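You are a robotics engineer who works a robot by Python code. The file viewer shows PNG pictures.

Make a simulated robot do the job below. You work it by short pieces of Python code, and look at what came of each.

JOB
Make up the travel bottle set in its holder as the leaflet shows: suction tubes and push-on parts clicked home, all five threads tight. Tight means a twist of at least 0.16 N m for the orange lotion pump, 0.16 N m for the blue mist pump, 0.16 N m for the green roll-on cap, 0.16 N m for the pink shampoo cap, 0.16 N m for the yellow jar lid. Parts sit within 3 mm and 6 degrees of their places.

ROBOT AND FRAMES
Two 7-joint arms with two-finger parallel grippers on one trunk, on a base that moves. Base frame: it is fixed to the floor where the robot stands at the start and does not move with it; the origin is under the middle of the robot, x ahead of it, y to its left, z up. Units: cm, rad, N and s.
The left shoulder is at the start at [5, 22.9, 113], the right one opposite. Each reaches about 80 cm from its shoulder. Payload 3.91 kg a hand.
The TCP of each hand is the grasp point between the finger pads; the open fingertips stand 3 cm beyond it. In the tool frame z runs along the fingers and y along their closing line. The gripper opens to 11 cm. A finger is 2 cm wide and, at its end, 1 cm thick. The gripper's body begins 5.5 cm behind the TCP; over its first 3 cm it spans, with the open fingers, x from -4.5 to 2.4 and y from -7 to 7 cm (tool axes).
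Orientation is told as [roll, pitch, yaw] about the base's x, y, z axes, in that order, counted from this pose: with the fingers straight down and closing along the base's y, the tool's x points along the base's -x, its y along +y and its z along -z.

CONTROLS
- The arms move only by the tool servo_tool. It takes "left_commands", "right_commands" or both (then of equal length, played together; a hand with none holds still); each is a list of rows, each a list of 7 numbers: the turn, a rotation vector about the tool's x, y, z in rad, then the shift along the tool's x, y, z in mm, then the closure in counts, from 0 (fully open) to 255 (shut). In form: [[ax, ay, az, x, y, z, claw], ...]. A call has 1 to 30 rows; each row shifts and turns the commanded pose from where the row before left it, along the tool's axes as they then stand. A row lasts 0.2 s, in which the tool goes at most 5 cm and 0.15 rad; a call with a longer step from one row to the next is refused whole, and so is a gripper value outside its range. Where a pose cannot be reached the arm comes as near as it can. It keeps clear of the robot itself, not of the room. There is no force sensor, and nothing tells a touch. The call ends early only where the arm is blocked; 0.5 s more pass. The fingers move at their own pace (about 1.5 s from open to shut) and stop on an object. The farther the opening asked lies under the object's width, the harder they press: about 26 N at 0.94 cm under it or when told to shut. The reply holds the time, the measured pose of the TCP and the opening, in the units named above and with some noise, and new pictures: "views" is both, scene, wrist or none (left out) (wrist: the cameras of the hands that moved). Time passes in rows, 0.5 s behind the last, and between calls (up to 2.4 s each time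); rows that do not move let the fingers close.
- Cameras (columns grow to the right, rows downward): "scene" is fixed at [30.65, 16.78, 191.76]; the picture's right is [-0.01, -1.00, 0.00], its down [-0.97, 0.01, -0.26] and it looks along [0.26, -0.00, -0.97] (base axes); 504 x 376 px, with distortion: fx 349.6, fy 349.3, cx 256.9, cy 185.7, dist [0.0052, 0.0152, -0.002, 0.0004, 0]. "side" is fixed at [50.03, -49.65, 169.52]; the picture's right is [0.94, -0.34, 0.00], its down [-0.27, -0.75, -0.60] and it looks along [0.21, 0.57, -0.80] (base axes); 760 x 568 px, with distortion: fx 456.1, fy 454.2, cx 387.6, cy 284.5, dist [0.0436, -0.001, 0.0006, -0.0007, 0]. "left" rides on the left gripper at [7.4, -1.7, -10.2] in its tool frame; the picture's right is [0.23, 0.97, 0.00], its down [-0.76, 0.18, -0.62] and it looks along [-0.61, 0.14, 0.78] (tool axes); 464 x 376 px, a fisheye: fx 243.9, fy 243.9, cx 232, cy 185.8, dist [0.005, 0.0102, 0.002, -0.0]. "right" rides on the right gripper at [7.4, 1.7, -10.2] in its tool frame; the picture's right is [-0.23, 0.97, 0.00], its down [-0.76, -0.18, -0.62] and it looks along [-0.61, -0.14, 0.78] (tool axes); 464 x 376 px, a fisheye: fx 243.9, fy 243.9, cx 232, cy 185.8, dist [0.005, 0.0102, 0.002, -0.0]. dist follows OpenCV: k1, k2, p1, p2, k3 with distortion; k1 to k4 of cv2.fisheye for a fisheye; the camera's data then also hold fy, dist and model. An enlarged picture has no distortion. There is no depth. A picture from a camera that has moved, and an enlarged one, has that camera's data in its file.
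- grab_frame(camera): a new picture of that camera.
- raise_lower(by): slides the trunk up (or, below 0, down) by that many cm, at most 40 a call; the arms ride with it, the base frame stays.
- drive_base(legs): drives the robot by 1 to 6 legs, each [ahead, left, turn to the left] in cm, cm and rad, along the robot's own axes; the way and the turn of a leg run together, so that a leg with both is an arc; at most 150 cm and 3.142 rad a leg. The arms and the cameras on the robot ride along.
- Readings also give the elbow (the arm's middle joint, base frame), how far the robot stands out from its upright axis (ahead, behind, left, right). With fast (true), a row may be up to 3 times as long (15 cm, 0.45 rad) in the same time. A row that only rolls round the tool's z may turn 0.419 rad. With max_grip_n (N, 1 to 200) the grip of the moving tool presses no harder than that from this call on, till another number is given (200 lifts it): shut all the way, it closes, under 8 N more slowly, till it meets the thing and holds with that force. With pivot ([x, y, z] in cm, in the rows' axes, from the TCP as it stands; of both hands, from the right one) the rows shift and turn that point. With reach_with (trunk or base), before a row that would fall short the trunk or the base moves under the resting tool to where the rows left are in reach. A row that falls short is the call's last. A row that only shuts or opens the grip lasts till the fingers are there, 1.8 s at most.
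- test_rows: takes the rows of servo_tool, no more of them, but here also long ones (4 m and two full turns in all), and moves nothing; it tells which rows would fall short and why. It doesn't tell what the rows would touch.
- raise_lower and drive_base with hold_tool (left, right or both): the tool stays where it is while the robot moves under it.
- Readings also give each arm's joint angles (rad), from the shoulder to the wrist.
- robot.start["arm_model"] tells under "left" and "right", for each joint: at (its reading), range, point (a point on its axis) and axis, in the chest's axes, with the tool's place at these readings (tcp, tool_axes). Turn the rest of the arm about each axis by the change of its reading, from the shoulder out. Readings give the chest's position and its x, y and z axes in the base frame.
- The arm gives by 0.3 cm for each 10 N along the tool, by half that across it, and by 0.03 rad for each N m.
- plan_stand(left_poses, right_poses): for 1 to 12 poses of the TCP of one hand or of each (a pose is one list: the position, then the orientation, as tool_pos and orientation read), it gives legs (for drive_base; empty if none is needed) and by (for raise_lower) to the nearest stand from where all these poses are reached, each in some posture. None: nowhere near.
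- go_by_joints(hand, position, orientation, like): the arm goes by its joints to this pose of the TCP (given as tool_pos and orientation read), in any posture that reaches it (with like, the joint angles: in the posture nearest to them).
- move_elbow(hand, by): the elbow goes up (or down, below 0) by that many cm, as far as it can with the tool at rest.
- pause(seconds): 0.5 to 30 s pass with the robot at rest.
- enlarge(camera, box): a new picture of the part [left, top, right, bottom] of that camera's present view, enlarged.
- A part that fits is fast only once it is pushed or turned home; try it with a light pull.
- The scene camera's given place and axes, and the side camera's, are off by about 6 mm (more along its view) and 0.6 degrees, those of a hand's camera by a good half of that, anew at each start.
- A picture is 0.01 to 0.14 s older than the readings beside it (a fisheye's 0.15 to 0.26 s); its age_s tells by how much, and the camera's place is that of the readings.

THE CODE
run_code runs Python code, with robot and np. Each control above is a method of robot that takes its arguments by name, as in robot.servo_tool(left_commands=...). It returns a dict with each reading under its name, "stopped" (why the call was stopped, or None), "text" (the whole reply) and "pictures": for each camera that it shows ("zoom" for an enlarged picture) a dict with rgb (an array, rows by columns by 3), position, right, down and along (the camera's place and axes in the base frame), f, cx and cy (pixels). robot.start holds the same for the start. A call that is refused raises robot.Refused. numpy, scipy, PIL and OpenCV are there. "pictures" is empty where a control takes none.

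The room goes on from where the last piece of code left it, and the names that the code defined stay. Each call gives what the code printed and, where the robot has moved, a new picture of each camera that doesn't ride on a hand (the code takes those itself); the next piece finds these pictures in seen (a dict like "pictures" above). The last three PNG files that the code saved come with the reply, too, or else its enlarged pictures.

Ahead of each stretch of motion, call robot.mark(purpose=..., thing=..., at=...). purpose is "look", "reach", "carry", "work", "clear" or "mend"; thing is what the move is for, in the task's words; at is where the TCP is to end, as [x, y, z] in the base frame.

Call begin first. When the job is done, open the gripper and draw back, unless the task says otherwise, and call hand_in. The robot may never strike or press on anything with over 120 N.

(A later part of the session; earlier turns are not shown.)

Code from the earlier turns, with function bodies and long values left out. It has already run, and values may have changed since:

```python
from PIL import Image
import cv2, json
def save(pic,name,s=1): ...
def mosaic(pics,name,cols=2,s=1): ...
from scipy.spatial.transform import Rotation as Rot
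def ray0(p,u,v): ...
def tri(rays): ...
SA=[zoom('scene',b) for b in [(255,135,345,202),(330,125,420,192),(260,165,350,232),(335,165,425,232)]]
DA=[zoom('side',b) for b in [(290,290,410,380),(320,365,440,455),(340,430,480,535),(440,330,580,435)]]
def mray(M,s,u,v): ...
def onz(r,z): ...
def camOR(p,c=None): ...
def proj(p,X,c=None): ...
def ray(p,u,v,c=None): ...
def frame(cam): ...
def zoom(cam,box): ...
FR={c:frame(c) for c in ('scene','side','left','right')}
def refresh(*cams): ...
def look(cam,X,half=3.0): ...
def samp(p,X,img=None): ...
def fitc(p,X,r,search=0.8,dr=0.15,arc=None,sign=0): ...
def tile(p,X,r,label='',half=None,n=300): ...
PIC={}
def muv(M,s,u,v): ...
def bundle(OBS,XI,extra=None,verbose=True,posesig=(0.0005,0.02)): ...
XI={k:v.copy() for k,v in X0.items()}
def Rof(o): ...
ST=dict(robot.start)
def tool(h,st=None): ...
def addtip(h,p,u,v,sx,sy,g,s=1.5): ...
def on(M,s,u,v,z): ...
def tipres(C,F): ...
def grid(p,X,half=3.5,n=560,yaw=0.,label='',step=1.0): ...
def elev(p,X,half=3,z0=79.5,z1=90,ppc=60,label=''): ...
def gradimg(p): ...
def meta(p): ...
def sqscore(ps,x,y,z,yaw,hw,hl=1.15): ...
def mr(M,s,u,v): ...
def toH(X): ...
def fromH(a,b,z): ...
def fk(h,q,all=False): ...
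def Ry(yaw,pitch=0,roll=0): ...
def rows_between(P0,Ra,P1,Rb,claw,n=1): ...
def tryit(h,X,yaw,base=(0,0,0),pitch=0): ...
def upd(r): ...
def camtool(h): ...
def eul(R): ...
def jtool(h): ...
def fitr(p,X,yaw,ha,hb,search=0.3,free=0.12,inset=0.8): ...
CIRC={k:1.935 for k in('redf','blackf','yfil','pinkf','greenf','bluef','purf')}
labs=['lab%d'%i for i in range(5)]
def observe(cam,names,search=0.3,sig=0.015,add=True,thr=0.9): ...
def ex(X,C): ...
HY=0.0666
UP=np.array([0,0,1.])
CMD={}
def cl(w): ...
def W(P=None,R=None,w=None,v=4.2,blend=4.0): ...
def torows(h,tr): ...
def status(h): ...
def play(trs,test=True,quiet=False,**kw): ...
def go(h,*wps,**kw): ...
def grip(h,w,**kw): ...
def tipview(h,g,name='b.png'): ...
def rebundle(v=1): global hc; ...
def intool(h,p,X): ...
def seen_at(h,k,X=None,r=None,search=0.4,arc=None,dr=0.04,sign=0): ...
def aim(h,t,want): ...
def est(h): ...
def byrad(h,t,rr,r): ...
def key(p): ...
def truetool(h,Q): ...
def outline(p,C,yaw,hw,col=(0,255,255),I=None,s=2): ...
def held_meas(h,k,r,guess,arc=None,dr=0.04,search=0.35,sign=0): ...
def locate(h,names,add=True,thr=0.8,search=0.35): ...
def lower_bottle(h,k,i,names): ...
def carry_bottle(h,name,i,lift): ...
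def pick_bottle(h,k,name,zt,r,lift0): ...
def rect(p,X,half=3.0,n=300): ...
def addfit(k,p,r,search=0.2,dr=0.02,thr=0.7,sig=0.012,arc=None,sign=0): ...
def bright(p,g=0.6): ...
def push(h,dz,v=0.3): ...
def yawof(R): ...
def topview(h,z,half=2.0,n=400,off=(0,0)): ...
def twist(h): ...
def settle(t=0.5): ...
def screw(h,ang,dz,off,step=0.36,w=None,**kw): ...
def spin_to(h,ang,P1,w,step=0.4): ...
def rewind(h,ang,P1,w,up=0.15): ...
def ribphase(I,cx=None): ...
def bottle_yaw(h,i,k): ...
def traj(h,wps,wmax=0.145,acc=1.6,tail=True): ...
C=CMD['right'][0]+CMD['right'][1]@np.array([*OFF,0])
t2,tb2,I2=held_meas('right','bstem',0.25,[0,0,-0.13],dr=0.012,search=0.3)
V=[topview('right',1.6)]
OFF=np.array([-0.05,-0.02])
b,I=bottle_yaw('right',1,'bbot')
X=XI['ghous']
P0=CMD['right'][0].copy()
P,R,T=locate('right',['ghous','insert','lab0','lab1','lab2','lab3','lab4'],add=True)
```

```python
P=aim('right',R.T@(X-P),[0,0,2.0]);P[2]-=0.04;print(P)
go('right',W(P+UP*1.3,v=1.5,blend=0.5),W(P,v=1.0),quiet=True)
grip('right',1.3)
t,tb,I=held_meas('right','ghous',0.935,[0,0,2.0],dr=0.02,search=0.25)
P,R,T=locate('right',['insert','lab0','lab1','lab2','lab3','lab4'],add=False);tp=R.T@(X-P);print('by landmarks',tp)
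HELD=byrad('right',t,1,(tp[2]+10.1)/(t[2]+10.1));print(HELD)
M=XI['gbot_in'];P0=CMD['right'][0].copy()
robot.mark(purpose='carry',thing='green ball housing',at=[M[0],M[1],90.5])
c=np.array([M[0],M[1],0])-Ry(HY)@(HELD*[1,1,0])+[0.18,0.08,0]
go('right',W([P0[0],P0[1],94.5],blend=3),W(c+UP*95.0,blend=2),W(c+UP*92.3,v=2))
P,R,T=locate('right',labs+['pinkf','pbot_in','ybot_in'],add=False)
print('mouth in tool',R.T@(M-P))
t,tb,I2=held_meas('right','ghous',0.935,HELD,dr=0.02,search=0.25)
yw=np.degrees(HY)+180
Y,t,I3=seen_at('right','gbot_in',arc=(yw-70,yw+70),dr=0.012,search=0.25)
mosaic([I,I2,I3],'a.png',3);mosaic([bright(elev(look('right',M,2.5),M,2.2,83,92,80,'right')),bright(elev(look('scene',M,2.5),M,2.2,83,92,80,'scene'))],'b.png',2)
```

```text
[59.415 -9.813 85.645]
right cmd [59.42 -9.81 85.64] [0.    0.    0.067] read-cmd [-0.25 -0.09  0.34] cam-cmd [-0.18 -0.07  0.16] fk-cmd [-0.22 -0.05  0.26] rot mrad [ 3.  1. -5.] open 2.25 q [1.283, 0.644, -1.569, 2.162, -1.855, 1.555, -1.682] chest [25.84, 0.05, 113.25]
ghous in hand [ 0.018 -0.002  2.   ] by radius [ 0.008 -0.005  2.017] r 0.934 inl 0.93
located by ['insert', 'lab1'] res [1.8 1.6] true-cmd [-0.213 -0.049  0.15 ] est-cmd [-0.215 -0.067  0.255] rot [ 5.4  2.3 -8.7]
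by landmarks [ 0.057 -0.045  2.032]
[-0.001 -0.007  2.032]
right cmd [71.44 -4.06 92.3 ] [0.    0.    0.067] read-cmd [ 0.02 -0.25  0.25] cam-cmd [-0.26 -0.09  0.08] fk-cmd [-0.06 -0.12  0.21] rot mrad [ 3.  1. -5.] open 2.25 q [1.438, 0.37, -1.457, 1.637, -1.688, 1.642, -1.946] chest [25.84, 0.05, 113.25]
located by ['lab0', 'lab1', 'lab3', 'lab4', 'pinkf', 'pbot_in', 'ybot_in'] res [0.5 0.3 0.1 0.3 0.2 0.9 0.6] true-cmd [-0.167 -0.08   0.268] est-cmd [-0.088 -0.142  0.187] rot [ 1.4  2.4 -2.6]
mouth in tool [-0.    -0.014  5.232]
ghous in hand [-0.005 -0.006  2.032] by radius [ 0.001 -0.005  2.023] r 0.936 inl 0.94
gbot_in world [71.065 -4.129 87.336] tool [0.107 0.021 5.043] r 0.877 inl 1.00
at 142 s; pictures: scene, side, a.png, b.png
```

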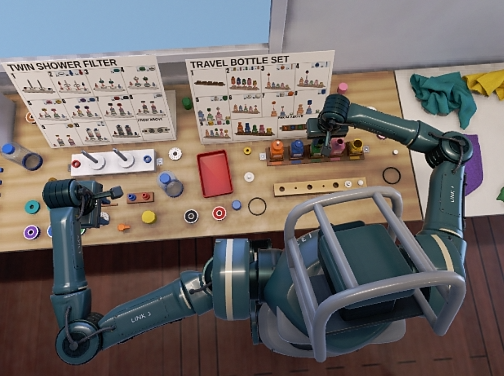

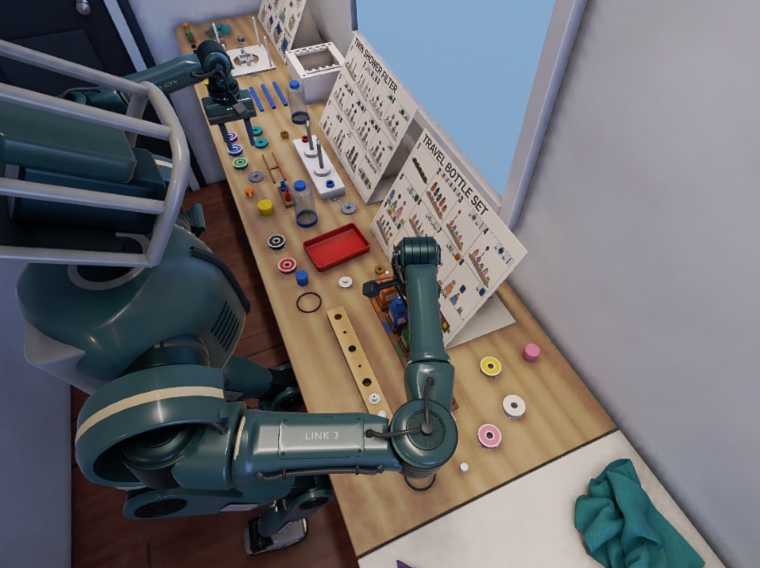

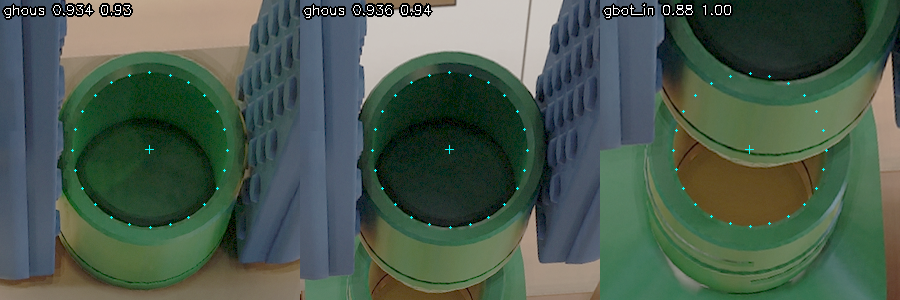

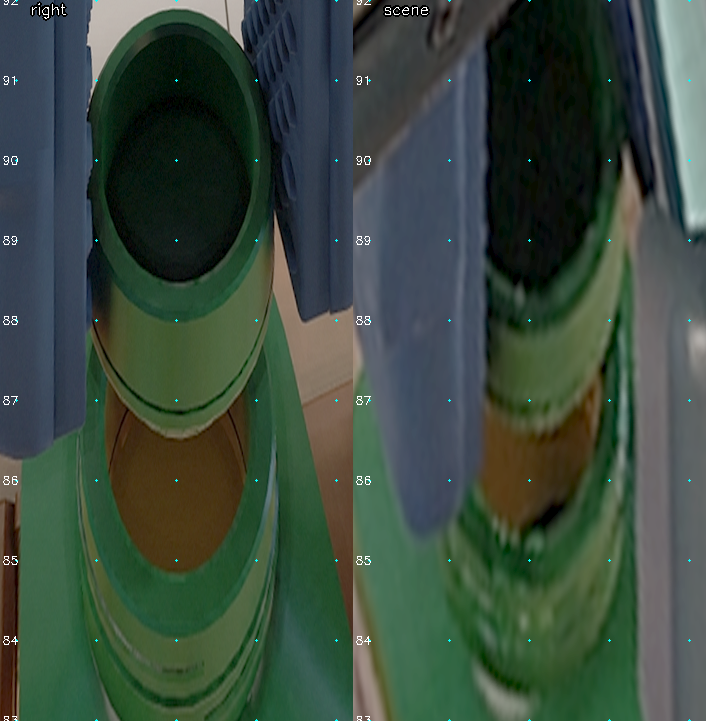

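```python
robot.mark(purpose='work',thing='green ball housing',at=list(CMD['right'][0]-UP*2.0))
P1=CMD['right'][0].copy()
go('right',W(P1-UP*1.0,v=0.7,blend=0),W(P1-UP*2.55,v=0.33))
P,R,T=locate('right',labs+['pinkf','pbot_in','ybot_in'],add=False)
t,tb,I2=held_meas('right','ghous',0.935,HELD,dr=0.03,search=0.3)
print('housing rim at',P+R@tb,'mouth',M)
mosaic([I2,bright(elev(look('right',M,2.5),M,2.2,83,92,80,'right'))],'b.png',2)
```

```text
right cmd [71.44 -4.06 89.75] [0.    0.    0.067] read-cmd [-0.1   0.05  0.93] cam-cmd [-0.14  0.02  0.85] fk-cmd [-0.14 -0.03  0.89] rot mrad [ 3. -1. -5.] open 2.25 q [1.408, 0.368, -1.478, 1.632, -1.719, 1.611, -1.948] chest [25.77, 0.05, 113.23]
located by ['lab0', 'lab1', 'lab3', 'lab4', 'pinkf', 'pbot_in', 'ybot_in'] res [0.3 0.3 0.4 0.4 0.5 0.7 0.9] true-cmd [-0.222 -0.044  0.776] est-cmd [-0.129  0.005  0.89 ] rot [ 1.6  0.1 -2.6]
ghous in hand [-0.004 -0.007  2.032] by radius [ 0.    -0.006  2.024] r 0.936 inl 0.98
housing rim at [71.219 -4.111 88.502] mouth [71.263 -4.15  87.336]
at 144 s; pictures: scene, side, b.png
```

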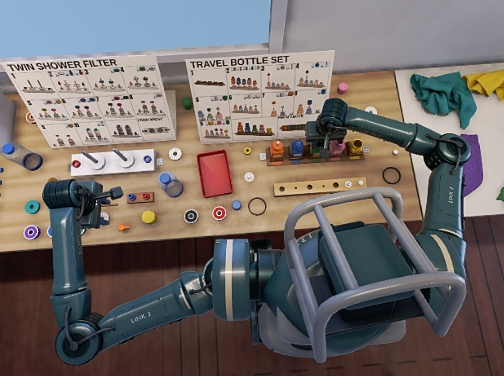

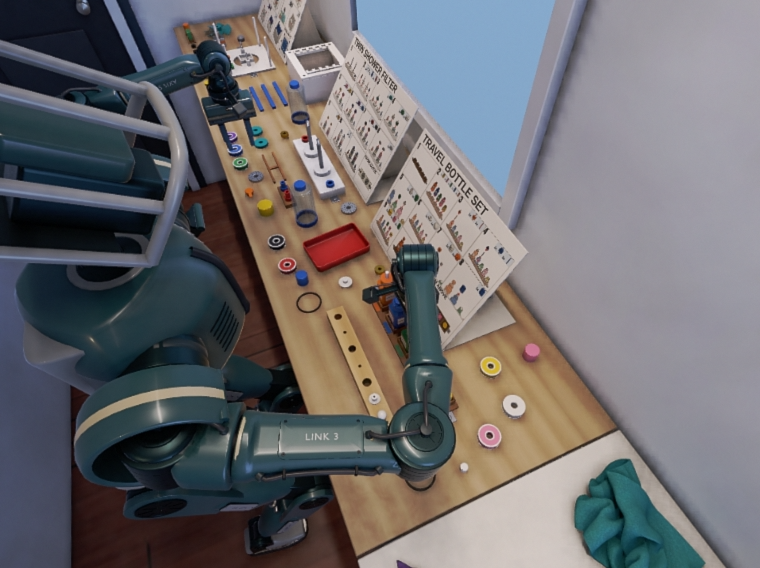

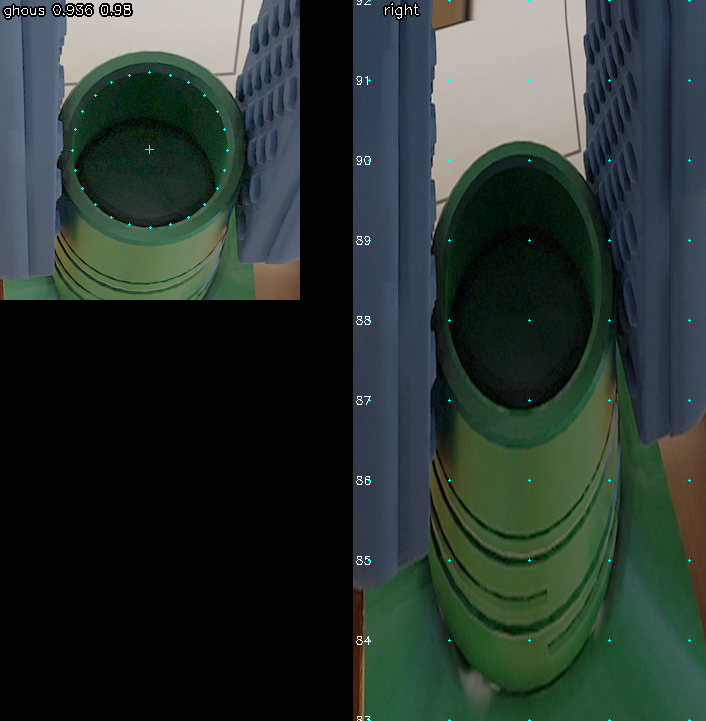

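```python
def toolelev(h,z0,z1,half=2.0,ppc=80,off=(0,0),label=''):
    P,R=camtool(h);X=P+R@np.array([off[0],off[1],(z0+z1)/2]);p=look(h,X,max(half,(z1-z0)/3)+0.4)
    a=np.arange(-half,half,1/ppc);z=np.arange(z0,z1,1/ppc);zz,aa=np.meshgrid(z,a,indexing='ij')
    I=bright(samp(p,P+off[0]*R[:,0]+(off[1]-aa[...,None])*R[:,1]+zz[...,None]*R[:,2])).copy()
    for zi in range(int(np.ceil(z0)),int(z1)+1):
        for j in range(-int(half),int(half)+1): cv2.circle(I,(int(round((j+half)*ppc)),int(round((zi-z0)*ppc))),1,(0,255,255),-1)
        cv2.putText(I,str(zi),(2,int((zi-z0)*ppc)+4),0,0.4,(255,255,255),1)
    cv2.putText(I,label,(30,14),0,0.5,(255,255,255),1);return I
def pull_test(h,up,z0=1,z1=10):
    A=toolelev(h,z0,z1,label='pressed');za=est(h)[0][2]
    go(h,W(CMD[h][0]+UP*up,v=0.45))
    B=toolelev(h,z0,z1,label='pulled');print('tool rose',est(h)[0][2]-za);mosaic([A,B],'a.png',2)
pull_test('right',1.05)
```

```text
right cmd [71.44 -4.06 90.8 ] [0.    0.    0.067] read-cmd [-0.19 -0.12  0.13] cam-cmd [-0.27  0.01  0.26] fk-cmd [-0.25 -0.05  0.07] rot mrad [ 3.  1. -5.] open 2.25 q [1.415, 0.368, -1.475, 1.635, -1.71, 1.618, -1.946] chest [25.77, 0.01, 113.12]
tool rose 0.2953493327049159
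at 145 s; pictures: scene, side, a.png
```

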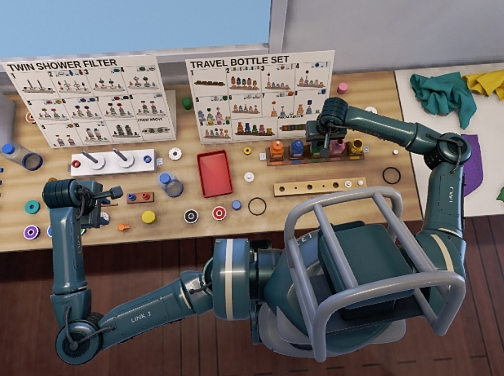

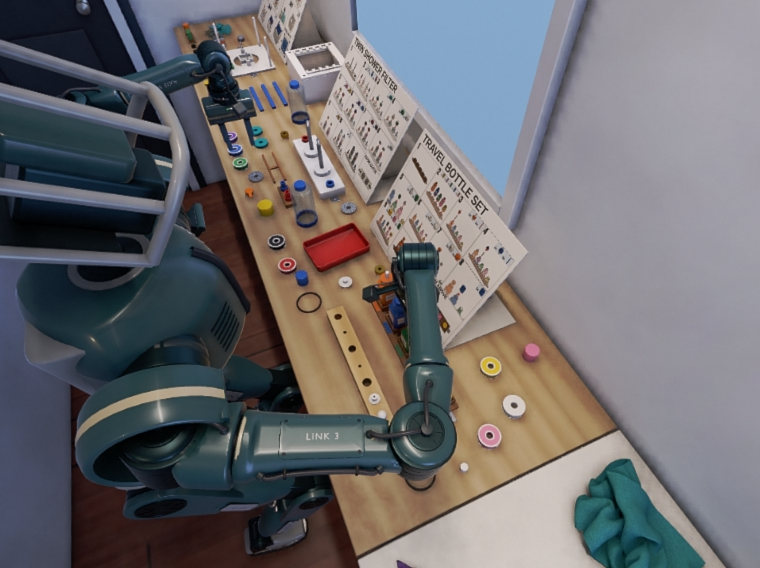

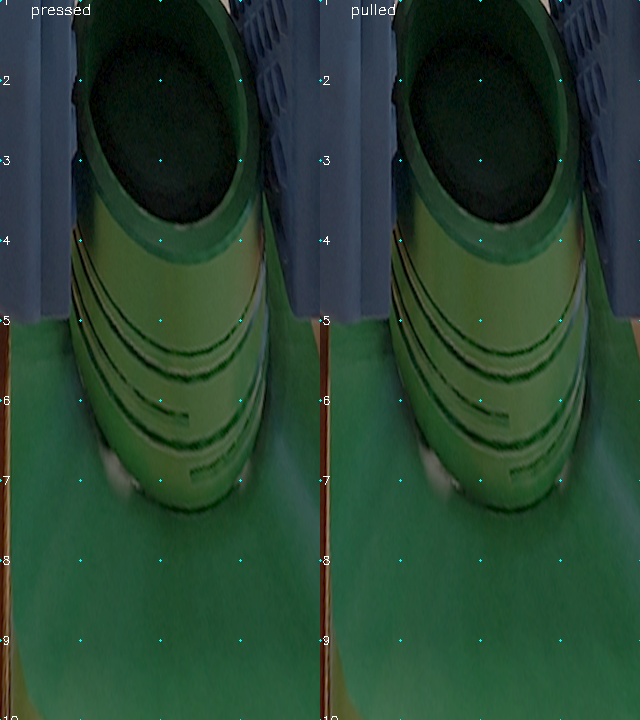

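```python
def set_and_release(h,dz,w,thing):
    robot.mark(purpose='clear',thing=thing,at=list(CMD[h][0]+UP*4))
    P=CMD[h][0]-UP*dz;play({h:[(CMD[h][0]-UP*dz*0.6,CMD[h][1],CMD[h][2]),(P,CMD[h][1],CMD[h][2]),(P,CMD[h][1],CMD[h][2]),(P,CMD[h][1],w)]},quiet=True);print('opening',ST[h+'_opening'])
set_and_release('right',0.38,3.2,'green ball housing')
X=XI['insert'];CIRC['insert']=0.21
robot.mark(purpose='reach',thing='white shampoo insert',at=[X[0],X[1],85.95])
P0=CMD['right'][0].copy()
go('right',W(P0+UP*4.3,blend=2),W([X[0]+0.24,X[1]+0.08,93.0],None,2.6,blend=3),W([X[0]+0.24,X[1]+0.08,88.3],None,2.4,v=3))
P,R,T=locate('right',['insert','lab0','lab1','lab2','lab3','lab4'],add=True)
tp=R.T@(X-P);print('insert in tool',tp);assert np.abs(tp[:2]).max()<0.4
P=aim('right',tp,[0,0,2.08]);P[2]-=0.06;print(P)
go('right',W(P+UP*1.2,v=1.5,blend=0.5),W(P,v=1.0),quiet=True)
grip('right',0.1)
t,tb,I=held_meas('right','nozzle',0.55,[0,0,2.08],dr=0.05,search=0.25)
P,R,T=locate('right',['lab0','lab1','lab2','lab3','lab4'],add=False);tp=R.T@(X-P);print('by landmarks',tp)
mosaic([I,topview('right',2.1)],'a.png',2,1.5)
```

```text
opening 3.18
right cmd [ 59.65 -13.82  88.3 ] [0.    0.    0.067] read-cmd [-0.24 -0.01  0.27] cam-cmd [-0.29 -0.06  0.06] fk-cmd [-0.35 -0.03  0.01] rot mrad [-1. -4. -5.] open 2.47 q [1.306, 0.785, -1.503, 2.232, -1.794, 1.592, -1.765] chest [25.77, 0.01, 113.13]
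located by ['insert'] res [0.2] true-cmd [-0.307  0.038  0.039] est-cmd [-0.31  -0.033  0.085] rot [-2.4 -0.5 -2.2]
insert in tool [-0.058 -0.112  4.43 ]
[ 59.717 -13.923  85.89 ]
right cmd [ 59.72 -13.92  85.89] [0.    0.    0.067] read-cmd [-0.3  -0.16  0.34] cam-cmd [-0.39  0.02  0.13] fk-cmd [-0.34 -0.07  0.15] rot mrad [ 0. -3. -2.] open 1.1 q [1.262, 0.789, -1.536, 2.213, -1.859, 1.552, -1.78] chest [25.76, 0.02, 113.13]
nozzle in hand [-0.005 -0.001  2.08 ] by radius [0.22  0.052 1.708] r 0.567 inl 0.67
located by [] res [] true-cmd [-0.386  0.021  0.133] est-cmd [-0.343 -0.068  0.192] rot [-2.  -1.5 -1.2]
by landmarks [-0.079  0.006  2.114]
at 150 s; pictures: scene, side, a.png
```

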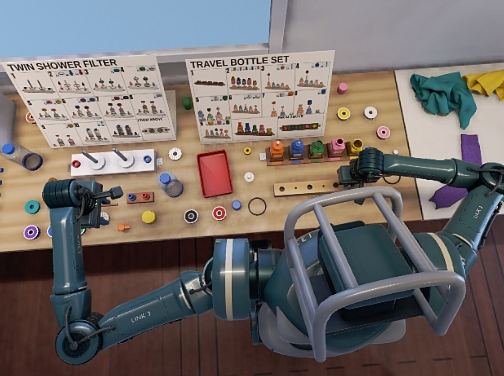

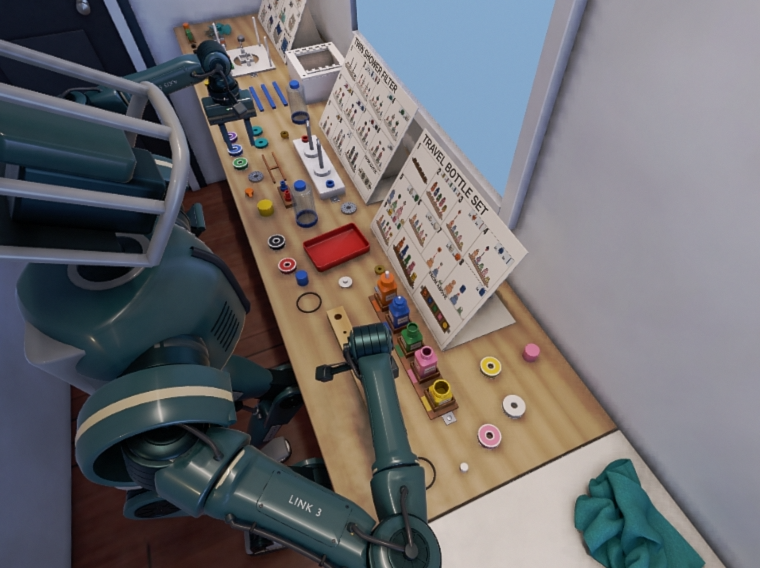

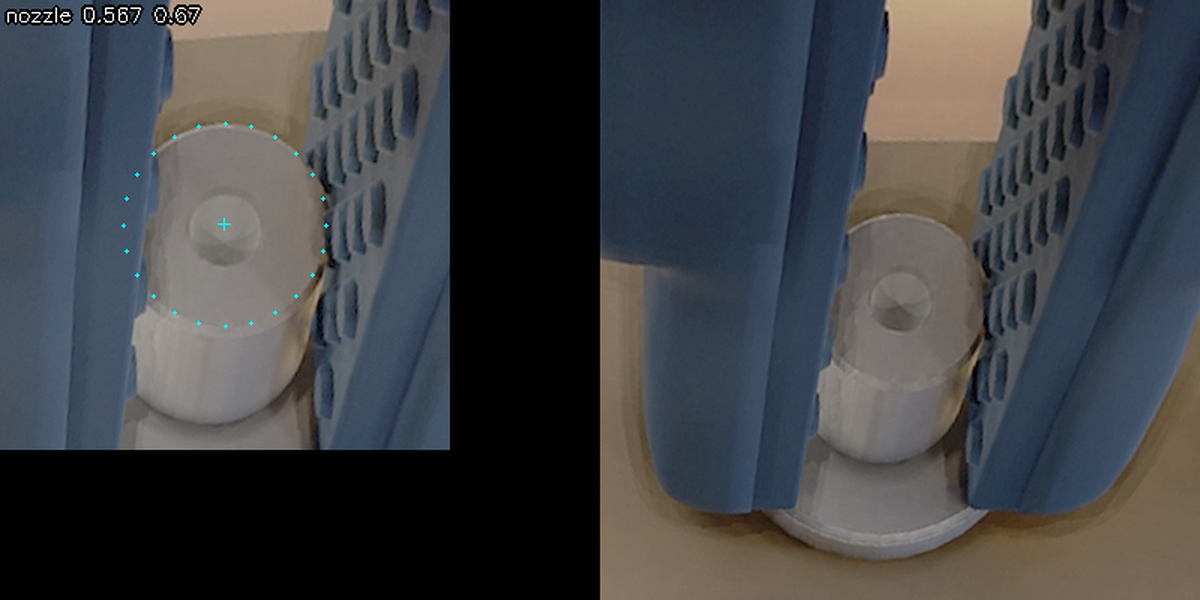

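```python
t,tb,I=held_meas('right','hole',0.205,[0,0,2.1],dr=0.02,search=0.15)
HELD=np.array([t[0],t[1],2.1])
M=XI['pbot_in'];P0=CMD['right'][0].copy()
robot.mark(purpose='carry',thing='white shampoo insert',at=[M[0],M[1],92.3])
c=np.array([M[0],M[1],0])-Ry(HY)@(HELD*[1,1,0])+[0.24,0.08,0]
go('right',W([P0[0],P0[1],96.0],blend=3),W(c+UP*96.5,blend=2),W(c+UP*94.2,v=2))
P,R,T=locate('right',labs+['pinkf','ybot_in'],add=False)
tm=R.T@(M-P);print('mouth in tool',tm)
t,tb,I2=held_meas('right','hole',0.205,HELD,dr=0.02,search=0.15)
yw=np.degrees(HY)+180
Y,t3,I3=seen_at('right','pbot_in',arc=(yw-60,yw+60),dr=0.012,search=0.25)
print('direct',byrad('right',t3,1,(tm[2]+10.1)/(t3[2]+10.1)))
mosaic([I,I2,I3],'a.png',3);mosaic([toolelev('right',1,10)],'b.png',2)
```

```text
hole in hand [ 0.016 -0.007  2.1  ] by radius [-0.169 -0.051  2.407] r 0.200 inl 0.96
right cmd [ 71.9  -10.53  94.2 ] [0.    0.    0.067] read-cmd [-0.27 -0.03  0.12] cam-cmd [-0.19 -0.08  0.06] fk-cmd [-0.28 -0.03  0.  ] rot mrad [-1. -3. -5.] open 1.1 q [1.443, 0.548, -1.405, 1.733, -1.667, 1.686, -2.033] chest [25.77, 0.01, 113.13]
located by ['lab0', 'lab1', 'lab3', 'lab4', 'pinkf', 'ybot_in'] res [0.7 0.3 0.1 0.5 0.3 0.3] true-cmd [-0.284  0.001  0.146] est-cmd [-0.253 -0.043  0.046] rot [-2.4 -4.1 -1.9]
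mouth in tool [-0.002 -0.076  5.425]
hole in hand [-0.018 -0.01   2.1  ] by radius [0.486 0.111 1.265] r 0.220 inl 0.78
pbot_in world [ 71.677 -10.68   88.921] tool [ 0.056 -0.049  5.335] r 0.884 inl 1.00
direct [ 0.013 -0.06   5.425]
at 152 s; pictures: scene, side, a.png, b.png
```

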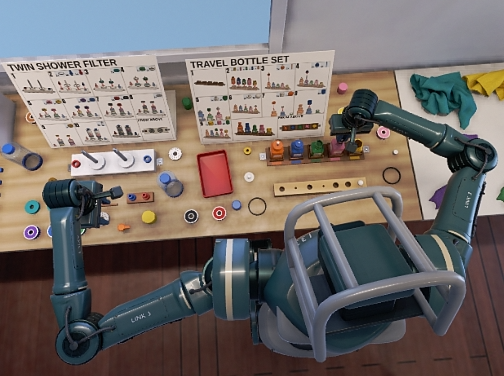

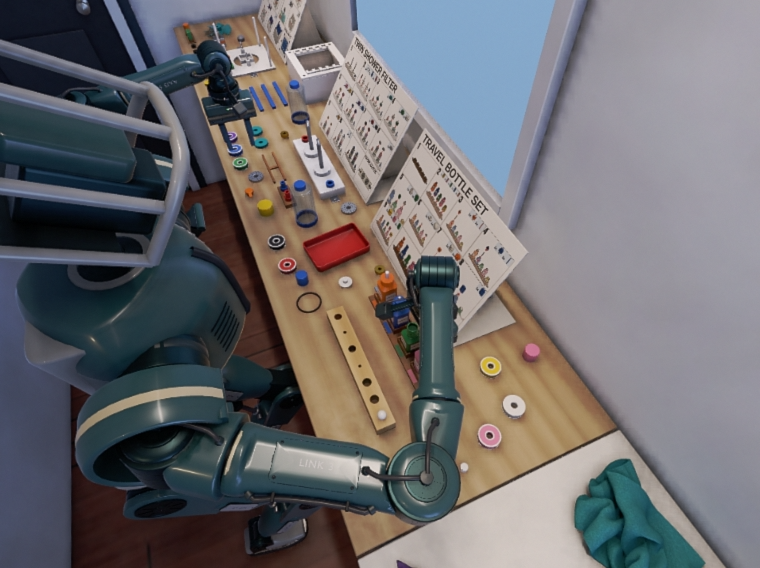

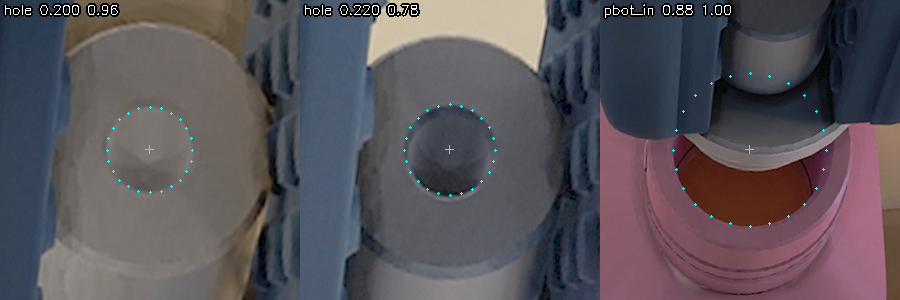

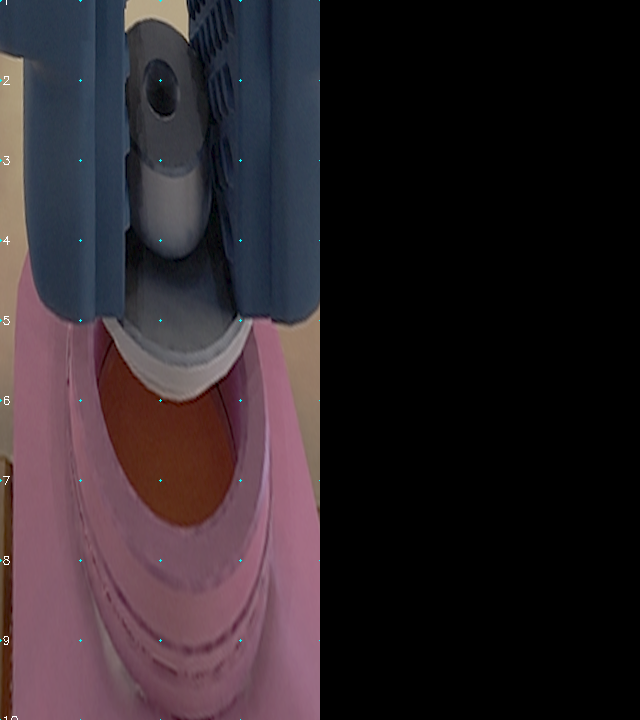

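```python
robot.mark(purpose='work',thing='white shampoo insert',at=list(CMD['right'][0]-UP*2.0))
P1=CMD['right'][0]+CMD['right'][1]@np.array([0.0,-0.06,0])
go('right',W(P1-UP*0.9,v=0.7,blend=0.2),W(P1-UP*2.55,v=0.33))
P,R,T=locate('right',labs+['pinkf','ybot_in'],add=False)
t,tb,I2=held_meas('right','hole',0.205,HELD,dr=0.02,search=0.3)
print('nozzle top at',P+R@t,'mouth',M)
assert abs((P+R@t)[2]-(M[2]+0.06+1.3))<0.2
pull_test('right',est('right')[0][2]-CMD['right'][0][2]-0.08+0.33)
```

```text
right cmd [ 71.9  -10.59  91.65] [0.    0.    0.067] read-cmd [-0.2   0.    0.84] cam-cmd [-0.28  0.04  0.73] fk-cmd [-0.07  0.07  0.88] rot mrad [-2. -6. -5.] open 1.1 q [1.412, 0.55, -1.424, 1.73, -1.7, 1.653, -2.039] chest [25.88, 0.08, 113.28]
located by ['lab0', 'lab1', 'lab3', 'lab4', 'pinkf', 'ybot_in'] res [0.6 0.3 0.4 0.6 0.4 0.4] true-cmd [-0.261  0.022  0.717] est-cmd [-0.156  0.044  0.835] rot [-2.9 -6.6 -2.1]
hole in hand [-0.02  -0.009  2.1  ] by radius [0.493 0.114 1.251] r 0.220 inl 0.78
nozzle top at [ 71.677 -10.586  90.267] mouth [ 71.644 -10.622  88.921]
right cmd [ 71.9  -10.59  92.73] [0.    0.    0.067] read-cmd [-0.23 -0.02  0.32] cam-cmd [-0.3   0.04  0.12] fk-cmd [-0.2  -0.03  0.23] rot mrad [-4. -3. -2.] open 1.1 q [1.421, 0.552, -1.419, 1.733, -1.689, 1.662, -2.037] chest [25.83, 0.04, 113.23]
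tool rose 0.4732581519519101
at 155 s; pictures: scene, side, a.png
```

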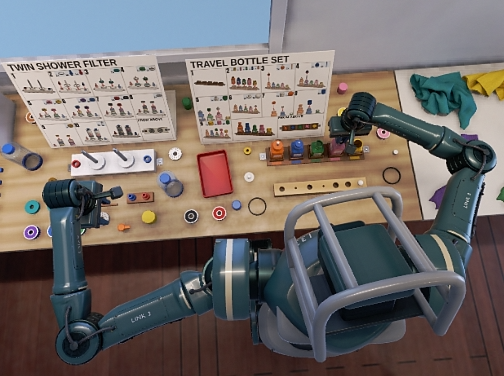

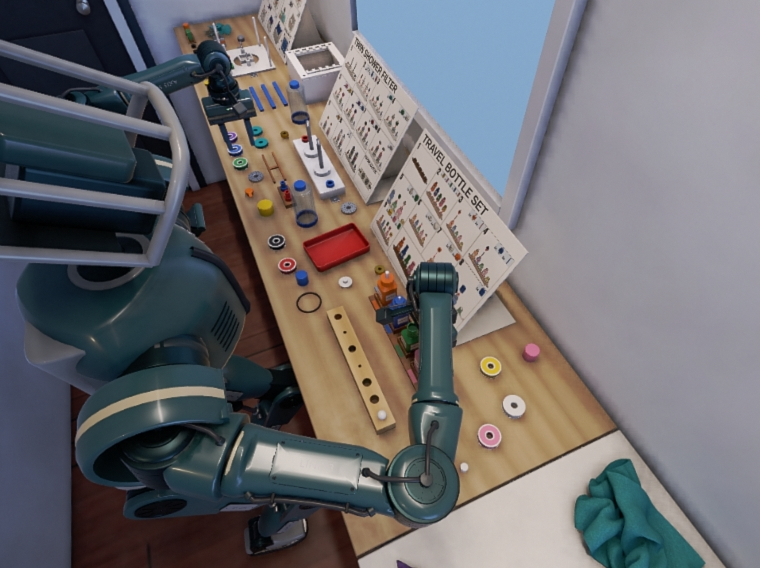

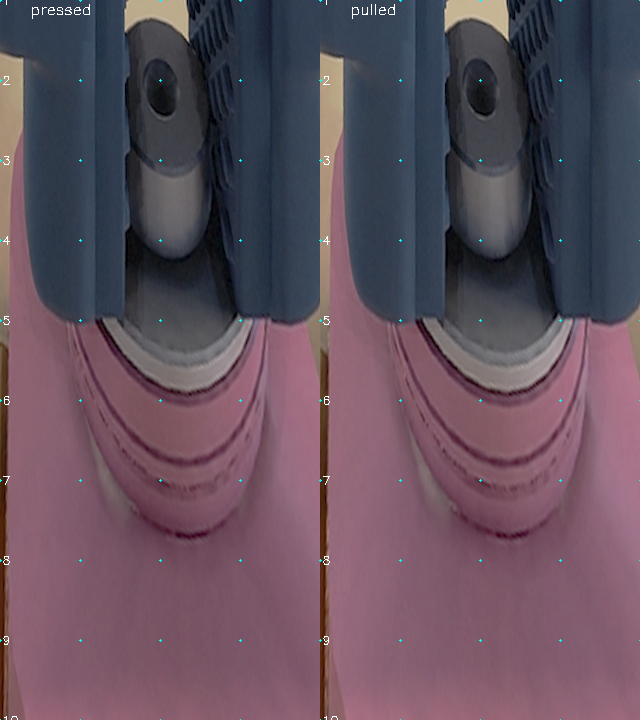

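```python
set_and_release('right',0.52,2.3,'white shampoo insert')
XI['ball']=fromH(-12.49,-12.8,83.3);X=XI['ball']
def fitball(p,X,r,search=0.3,dr=0.04,arc=None):
    o,_=camOR(p);d=(X-o)/np.linalg.norm(X-o);Rr=Rot.align_vectors([[0,0,-1]],[d])[0].as_matrix()
    q=dict(p);q['position']=Rr@p['position']
    for k in('right','down','along'):q[k]=Rr@p[k]
    Y,rr,inl,_=fitc(q,Rr@X,r,search,dr,arc);return Rr.T@Y,rr,inl,tile(q,Y,rr,'ball %.3f %.2f'%(rr,inl),None,300)
robot.mark(purpose='reach',thing='roller ball',at=[X[0],X[1],85.95])
P0=CMD['right'][0].copy()
go('right',W(P0+UP*3.6,blend=2),W([X[0]+0.3,X[1]+0.05,93.5],None,2.9,blend=3),W([X[0]+0.3,X[1]+0.05,88.4],None,2.9,v=3))
P,R,T=locate('right',labs,add=False)
rs=[];T=[]
for p in (SA[1],DA[1],PIC['ball','left'],look('right',X,1.5)):
    Y,rr,inl,I=fitball(p,X,0.87);T.append(I);rs.append(ray(p,*proj(p,Y)))
Xb,e=tri(rs[:3]);print('ball',Xb,toH(Xb),e);Yb=onz(rs[3],Xb[2]);print('in tool',intool('right',p,Yb),R.T@(Xb-P))
mosaic(T,'a.png',4)
```

```text
opening 2.32
right cmd [ 59.96 -17.65  88.4 ] [0.    0.    0.067] read-cmd [-0.2   0.09  0.22] cam-cmd [-0.2   0.25  0.21] fk-cmd [-0.19  0.08  0.23] rot mrad [-0.  1. -2.] open 2.89 q [1.297, 0.92, -1.473, 2.253, -1.775, 1.581, -1.878] chest [25.83, 0.08, 113.05]
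located by ['lab2'] res [0.2] true-cmd [-0.221  0.167  0.153] est-cmd [-0.197  0.124  0.224] rot [-1.1  2.5 -2.5]
ball [ 59.647 -17.716  83.344] [-12.507 -12.819  83.344] [0.03843717178764259, 0.008321183324255384, 0.04672275010281422]
in tool [ 0.055 -0.142  5.27 ] [ 0.096 -0.225  5.209]
at 158 s; pictures: scene, side, a.png
```

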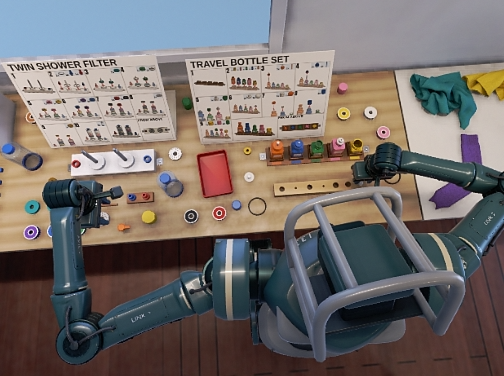

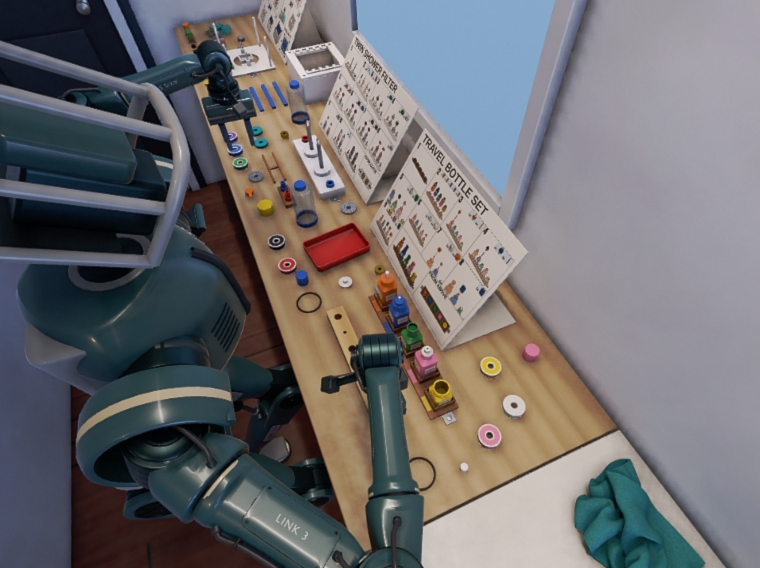

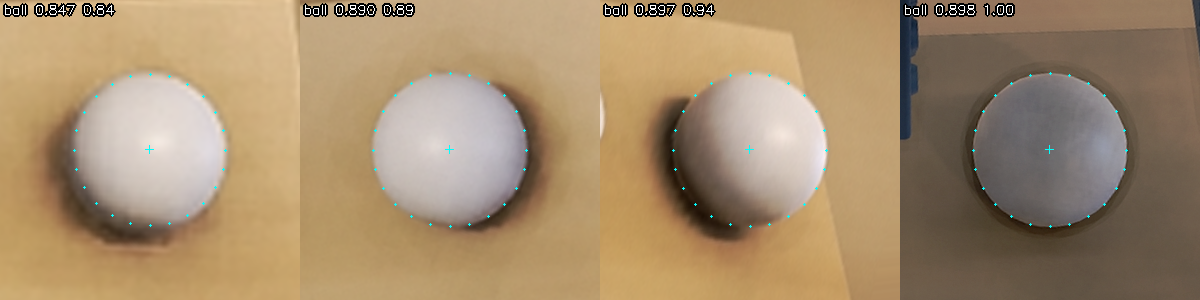

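```python
P=aim('right',[0.06,-0.15,5.25],[0,0,2.6]);print(P)
go('right',W(P+UP*1.4,v=1.5,blend=0.5),W(P,v=1.0),quiet=True)
grip('right',0.8)
def held_ball(z):
    P,R=camtool('right');Xg=P+R@np.array([0,0,z]);p=look('right',Xg,1.5);Y,rr,inl,I=fitball(p,Xg,0.9,dr=0.03);t=intool('right',p,Y);tz=byrad('right',t,1,(z+10.1)/(t[2]+10.1));print('ball in hand',t,tz,byrad('right',t,rr,0.9),rr,inl);return tz,I
HELD,I=held_ball(2.62)
assert 1.5<ST['right_opening']<1.9
GH=XI['gbot_in']+[0,0,1.17];XI['ghous_in']=GH;CIRC['ghous_in']=0.935;P0=CMD['right'][0].copy()
robot.mark(purpose='carry',thing='roller ball',at=[GH[0],GH[1],91.6])
c=np.array([GH[0],GH[1],0])-Ry(HY)@(HELD*[1,1,0])+[0.18,0.0,0]
go('right',W([P0[0],P0[1],95.5],blend=3),W(c+UP*96.0,blend=2),W(c+UP*93.2,v=2))
P,R,T=locate('right',labs+['pinkf','ybot_in'],add=False)
tm=R.T@(GH-P);print('housing in tool',tm)
HELD,I2=held_ball(2.62)
yw=np.degrees(HY)+180
Y,t3,I3=seen_at('right','ghous_in',arc=(yw-60,yw+60),dr=0.012,search=0.25)
print('direct',byrad('right',t3,1,(tm[2]+10.1)/(t3[2]+10.1)))
mosaic([I,I2,I3],'a.png',3);mosaic([toolelev('right',0,9)],'b.png',2)
```

```text
[ 59.912 -17.8    85.75 ]
right cmd [ 59.91 -17.8   85.75] [0.    0.    0.067] read-cmd [-0.2   0.06  0.37] cam-cmd [-0.07  0.08  0.17] fk-cmd [-0.15  0.08  0.28] rot mrad [ 3.  3. -2.] open 1.64 q [1.243, 0.923, -1.508, 2.232, -1.847, 1.531, -1.895] chest [25.82, 0.1, 113.06]
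ball in hand [ 0.006 -0.006  2.623] [ 0.008 -0.005  2.62 ] [ 0.009 -0.005  2.619] 0.9002867121598972 0.7916666666666666
right cmd [71.45 -4.14 93.2 ] [0.    0.    0.067] read-cmd [-0.2  -0.05  0.29] cam-cmd [-0.25 -0.12  0.18] fk-cmd [-0.05 -0.11  0.2 ] rot mrad [ 3.  3. -4.] open 1.64 q [1.468, 0.372, -1.449, 1.642, -1.66, 1.66, -1.941] chest [25.88, 0.05, 112.66]
located by ['lab0', 'lab1', 'lab3', 'lab4', 'pinkf', 'ybot_in'] res [0.1 0.4 0.4 0.3 0.5 0.7] true-cmd [-0.223 -0.035  0.114] est-cmd [-0.14  -0.098  0.217] rot [ 0.2  2.7 -1.6]
housing in tool [-0.05   0.026  4.808]
ball in hand [ 0.015 -0.008  2.627] [ 0.019 -0.007  2.62 ] [-0.038 -0.021  2.72 ] 0.8935157388442881 0.6875
ghous_in world [71.237 -4.24  88.506] tool [-0.053  0.024  4.87 ] r 0.939 inl 1.00
direct [-0.022  0.031  4.808]
at 163 s; pictures: scene, side, a.png, b.png
```

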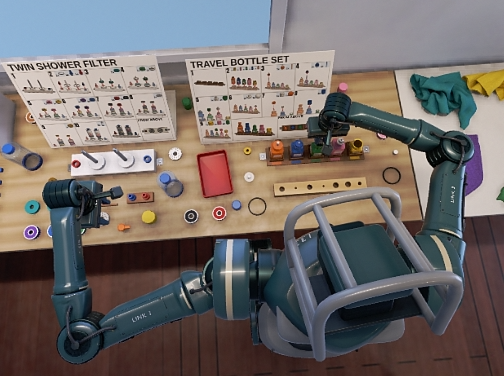

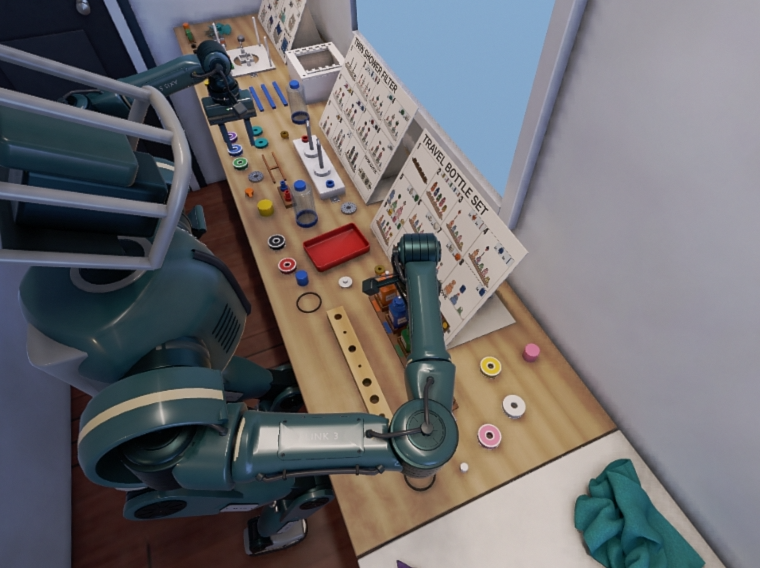

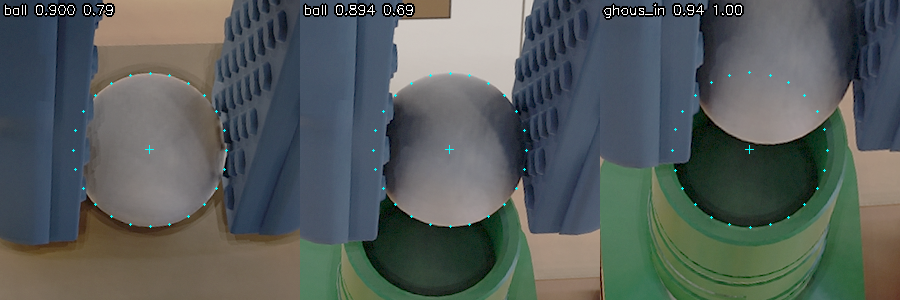

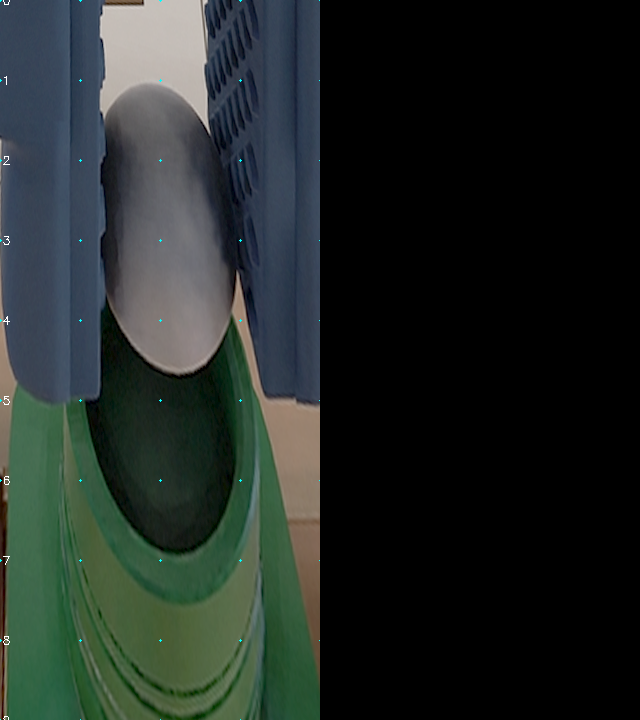

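```python
P1=CMD['right'][0]+CMD['right'][1]@np.array([-0.05,0.035,0])
go('right',W(P1-UP*0.8,v=0.7,blend=0.2),W(P1-UP*1.75,v=0.4))
A=toolelev('right',0,9,label='held');held_ball(2.62)
robot.mark(purpose='work',thing='roller ball',at=list(CMD['right'][0]))
grip('right',2.4)
B=toolelev('right',0,9,label='let go');t,I=held_ball(2.9)
P,R,T=locate('right',labs+['pinkf','ybot_in'],add=False);tm=R.T@(GH-P);print('housing in tool',tm)
mosaic([A,B],'a.png',2)
```

```text
right cmd [71.5  -4.11 91.45] [0.    0.    0.067] read-cmd [-0.22 -0.11  0.37] cam-cmd [-0.18 -0.02  0.31] fk-cmd [-0.08 -0.09  0.31] rot mrad [ 3.  1. -4.] open 1.64 q [1.442, 0.37, -1.468, 1.637, -1.688, 1.634, -1.944] chest [25.84, 0.05, 112.67]
ball in hand [ 0.016 -0.009  2.628] [ 0.021 -0.008  2.62 ] [-0.065 -0.029  2.77 ] 0.8900535968228076 0.7395833333333334
right cmd [71.5  -4.11 91.45] [0.    0.    0.067] read-cmd [-0.21 -0.08  0.37] cam-cmd [-0.16  0.01  0.31] fk-cmd [-0.11 -0.02  0.31] rot mrad [ 0. -2. -4.] open 2.43 q [1.442, 0.37, -1.468, 1.639, -1.688, 1.632, -1.943] chest [25.85, 0.06, 112.66]
ball in hand [ 0.114 -0.112  2.949] [ 0.141 -0.105  2.9  ] [-0.282 -0.214  3.664] 0.8531736981687735 0.8125
located by ['lab0', 'lab1', 'lab3', 'lab4', 'pinkf', 'ybot_in'] res [0.3 0.5 0.2 0.6 0.5 0.9] true-cmd [-0.222  0.004  0.2  ] est-cmd [-0.15  -0.029  0.324] rot [ 1.1  0.7 -1.8]
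housing in tool [ 0.014 -0.05   3.144]
at 165 s; pictures: scene, side, a.png
```

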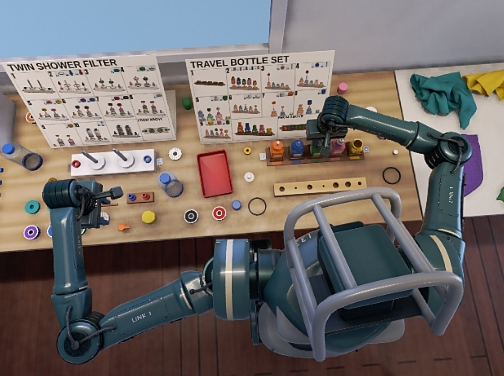

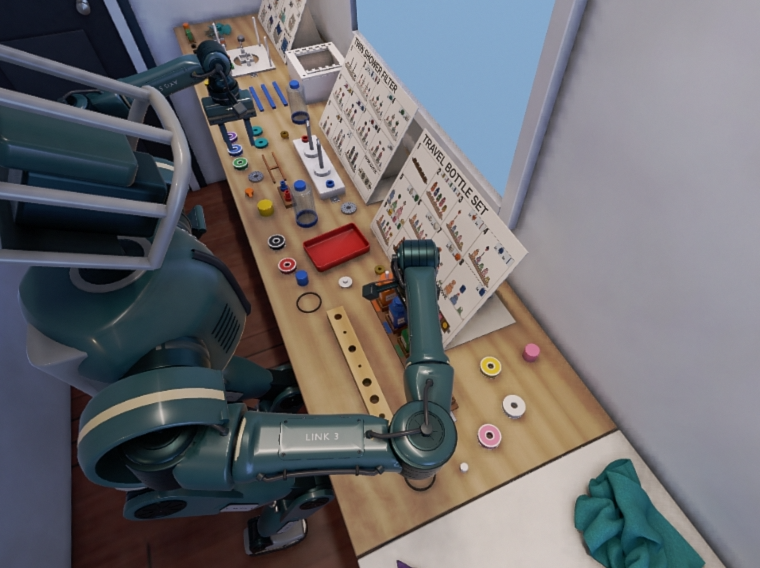

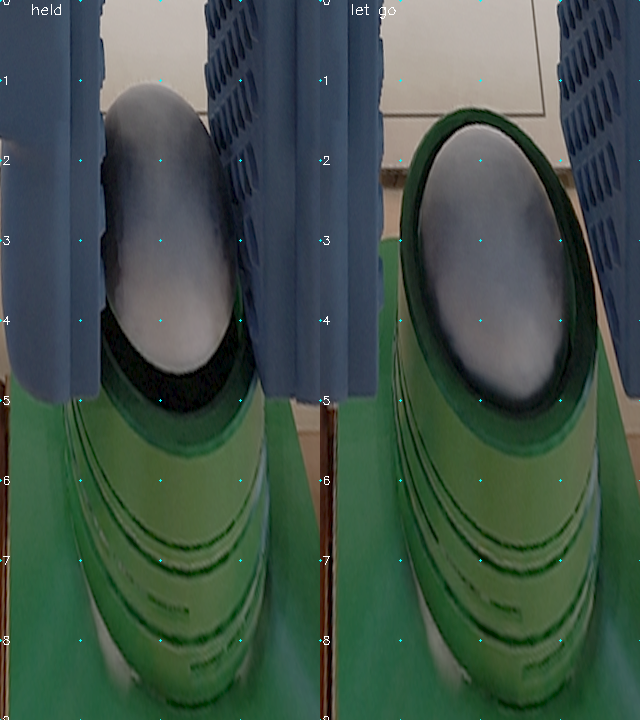

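```python
P0=CMD['right'][0]+CMD['right'][1]@np.array([0,-0.04,0]);Rr=CMD['right'][1]
tr=[(P0+UP*0.7,Rr,2.4),(P0+UP*1.3,Rr,2.4),(P0+UP*1.45,Rr,1.2),(P0+UP*1.45,Rr,0.05)]+[(P0+UP*z,Rr,0.05) for z in(1.15,0.85,0.6,0.4,0.25,0.2)]
play({'right':tr})
P,R,T=locate('right',labs+['pinkf','ybot_in'],add=False);print('fingertips at z',P[2]-3,'rim',GH[2]+0.06)
mosaic([toolelev('right',1,9),bright(elev(look('scene',GH,2),GH,2,84,92,80))],'a.png',2)
```

```text
right cmd [71.5  -4.15 91.65] [0.    0.    0.067] read-cmd [-0.12 -0.06  0.85] cam-cmd [-0.15 -0.09  0.8 ] fk-cmd [-0.09 -0.24  0.95] rot mrad [ 4. -5. -5.] open 0.0 q [1.452, 0.374, -1.459, 1.641, -1.679, 1.641, -1.946] chest [25.76, -0.08, 112.78]
located by ['lab0', 'lab1', 'lab3', 'lab4', 'pinkf', 'ybot_in'] res [0.  0.3 0.1 0.3 0.6 0.7] true-cmd [-0.207 -0.07   0.741] est-cmd [-0.114 -0.159  0.888] rot [ 3.  -3.8 -1.8]
fingertips at z 89.39073175188176 rim 88.56631480007036
at 167 s; pictures: scene, side, a.png
```

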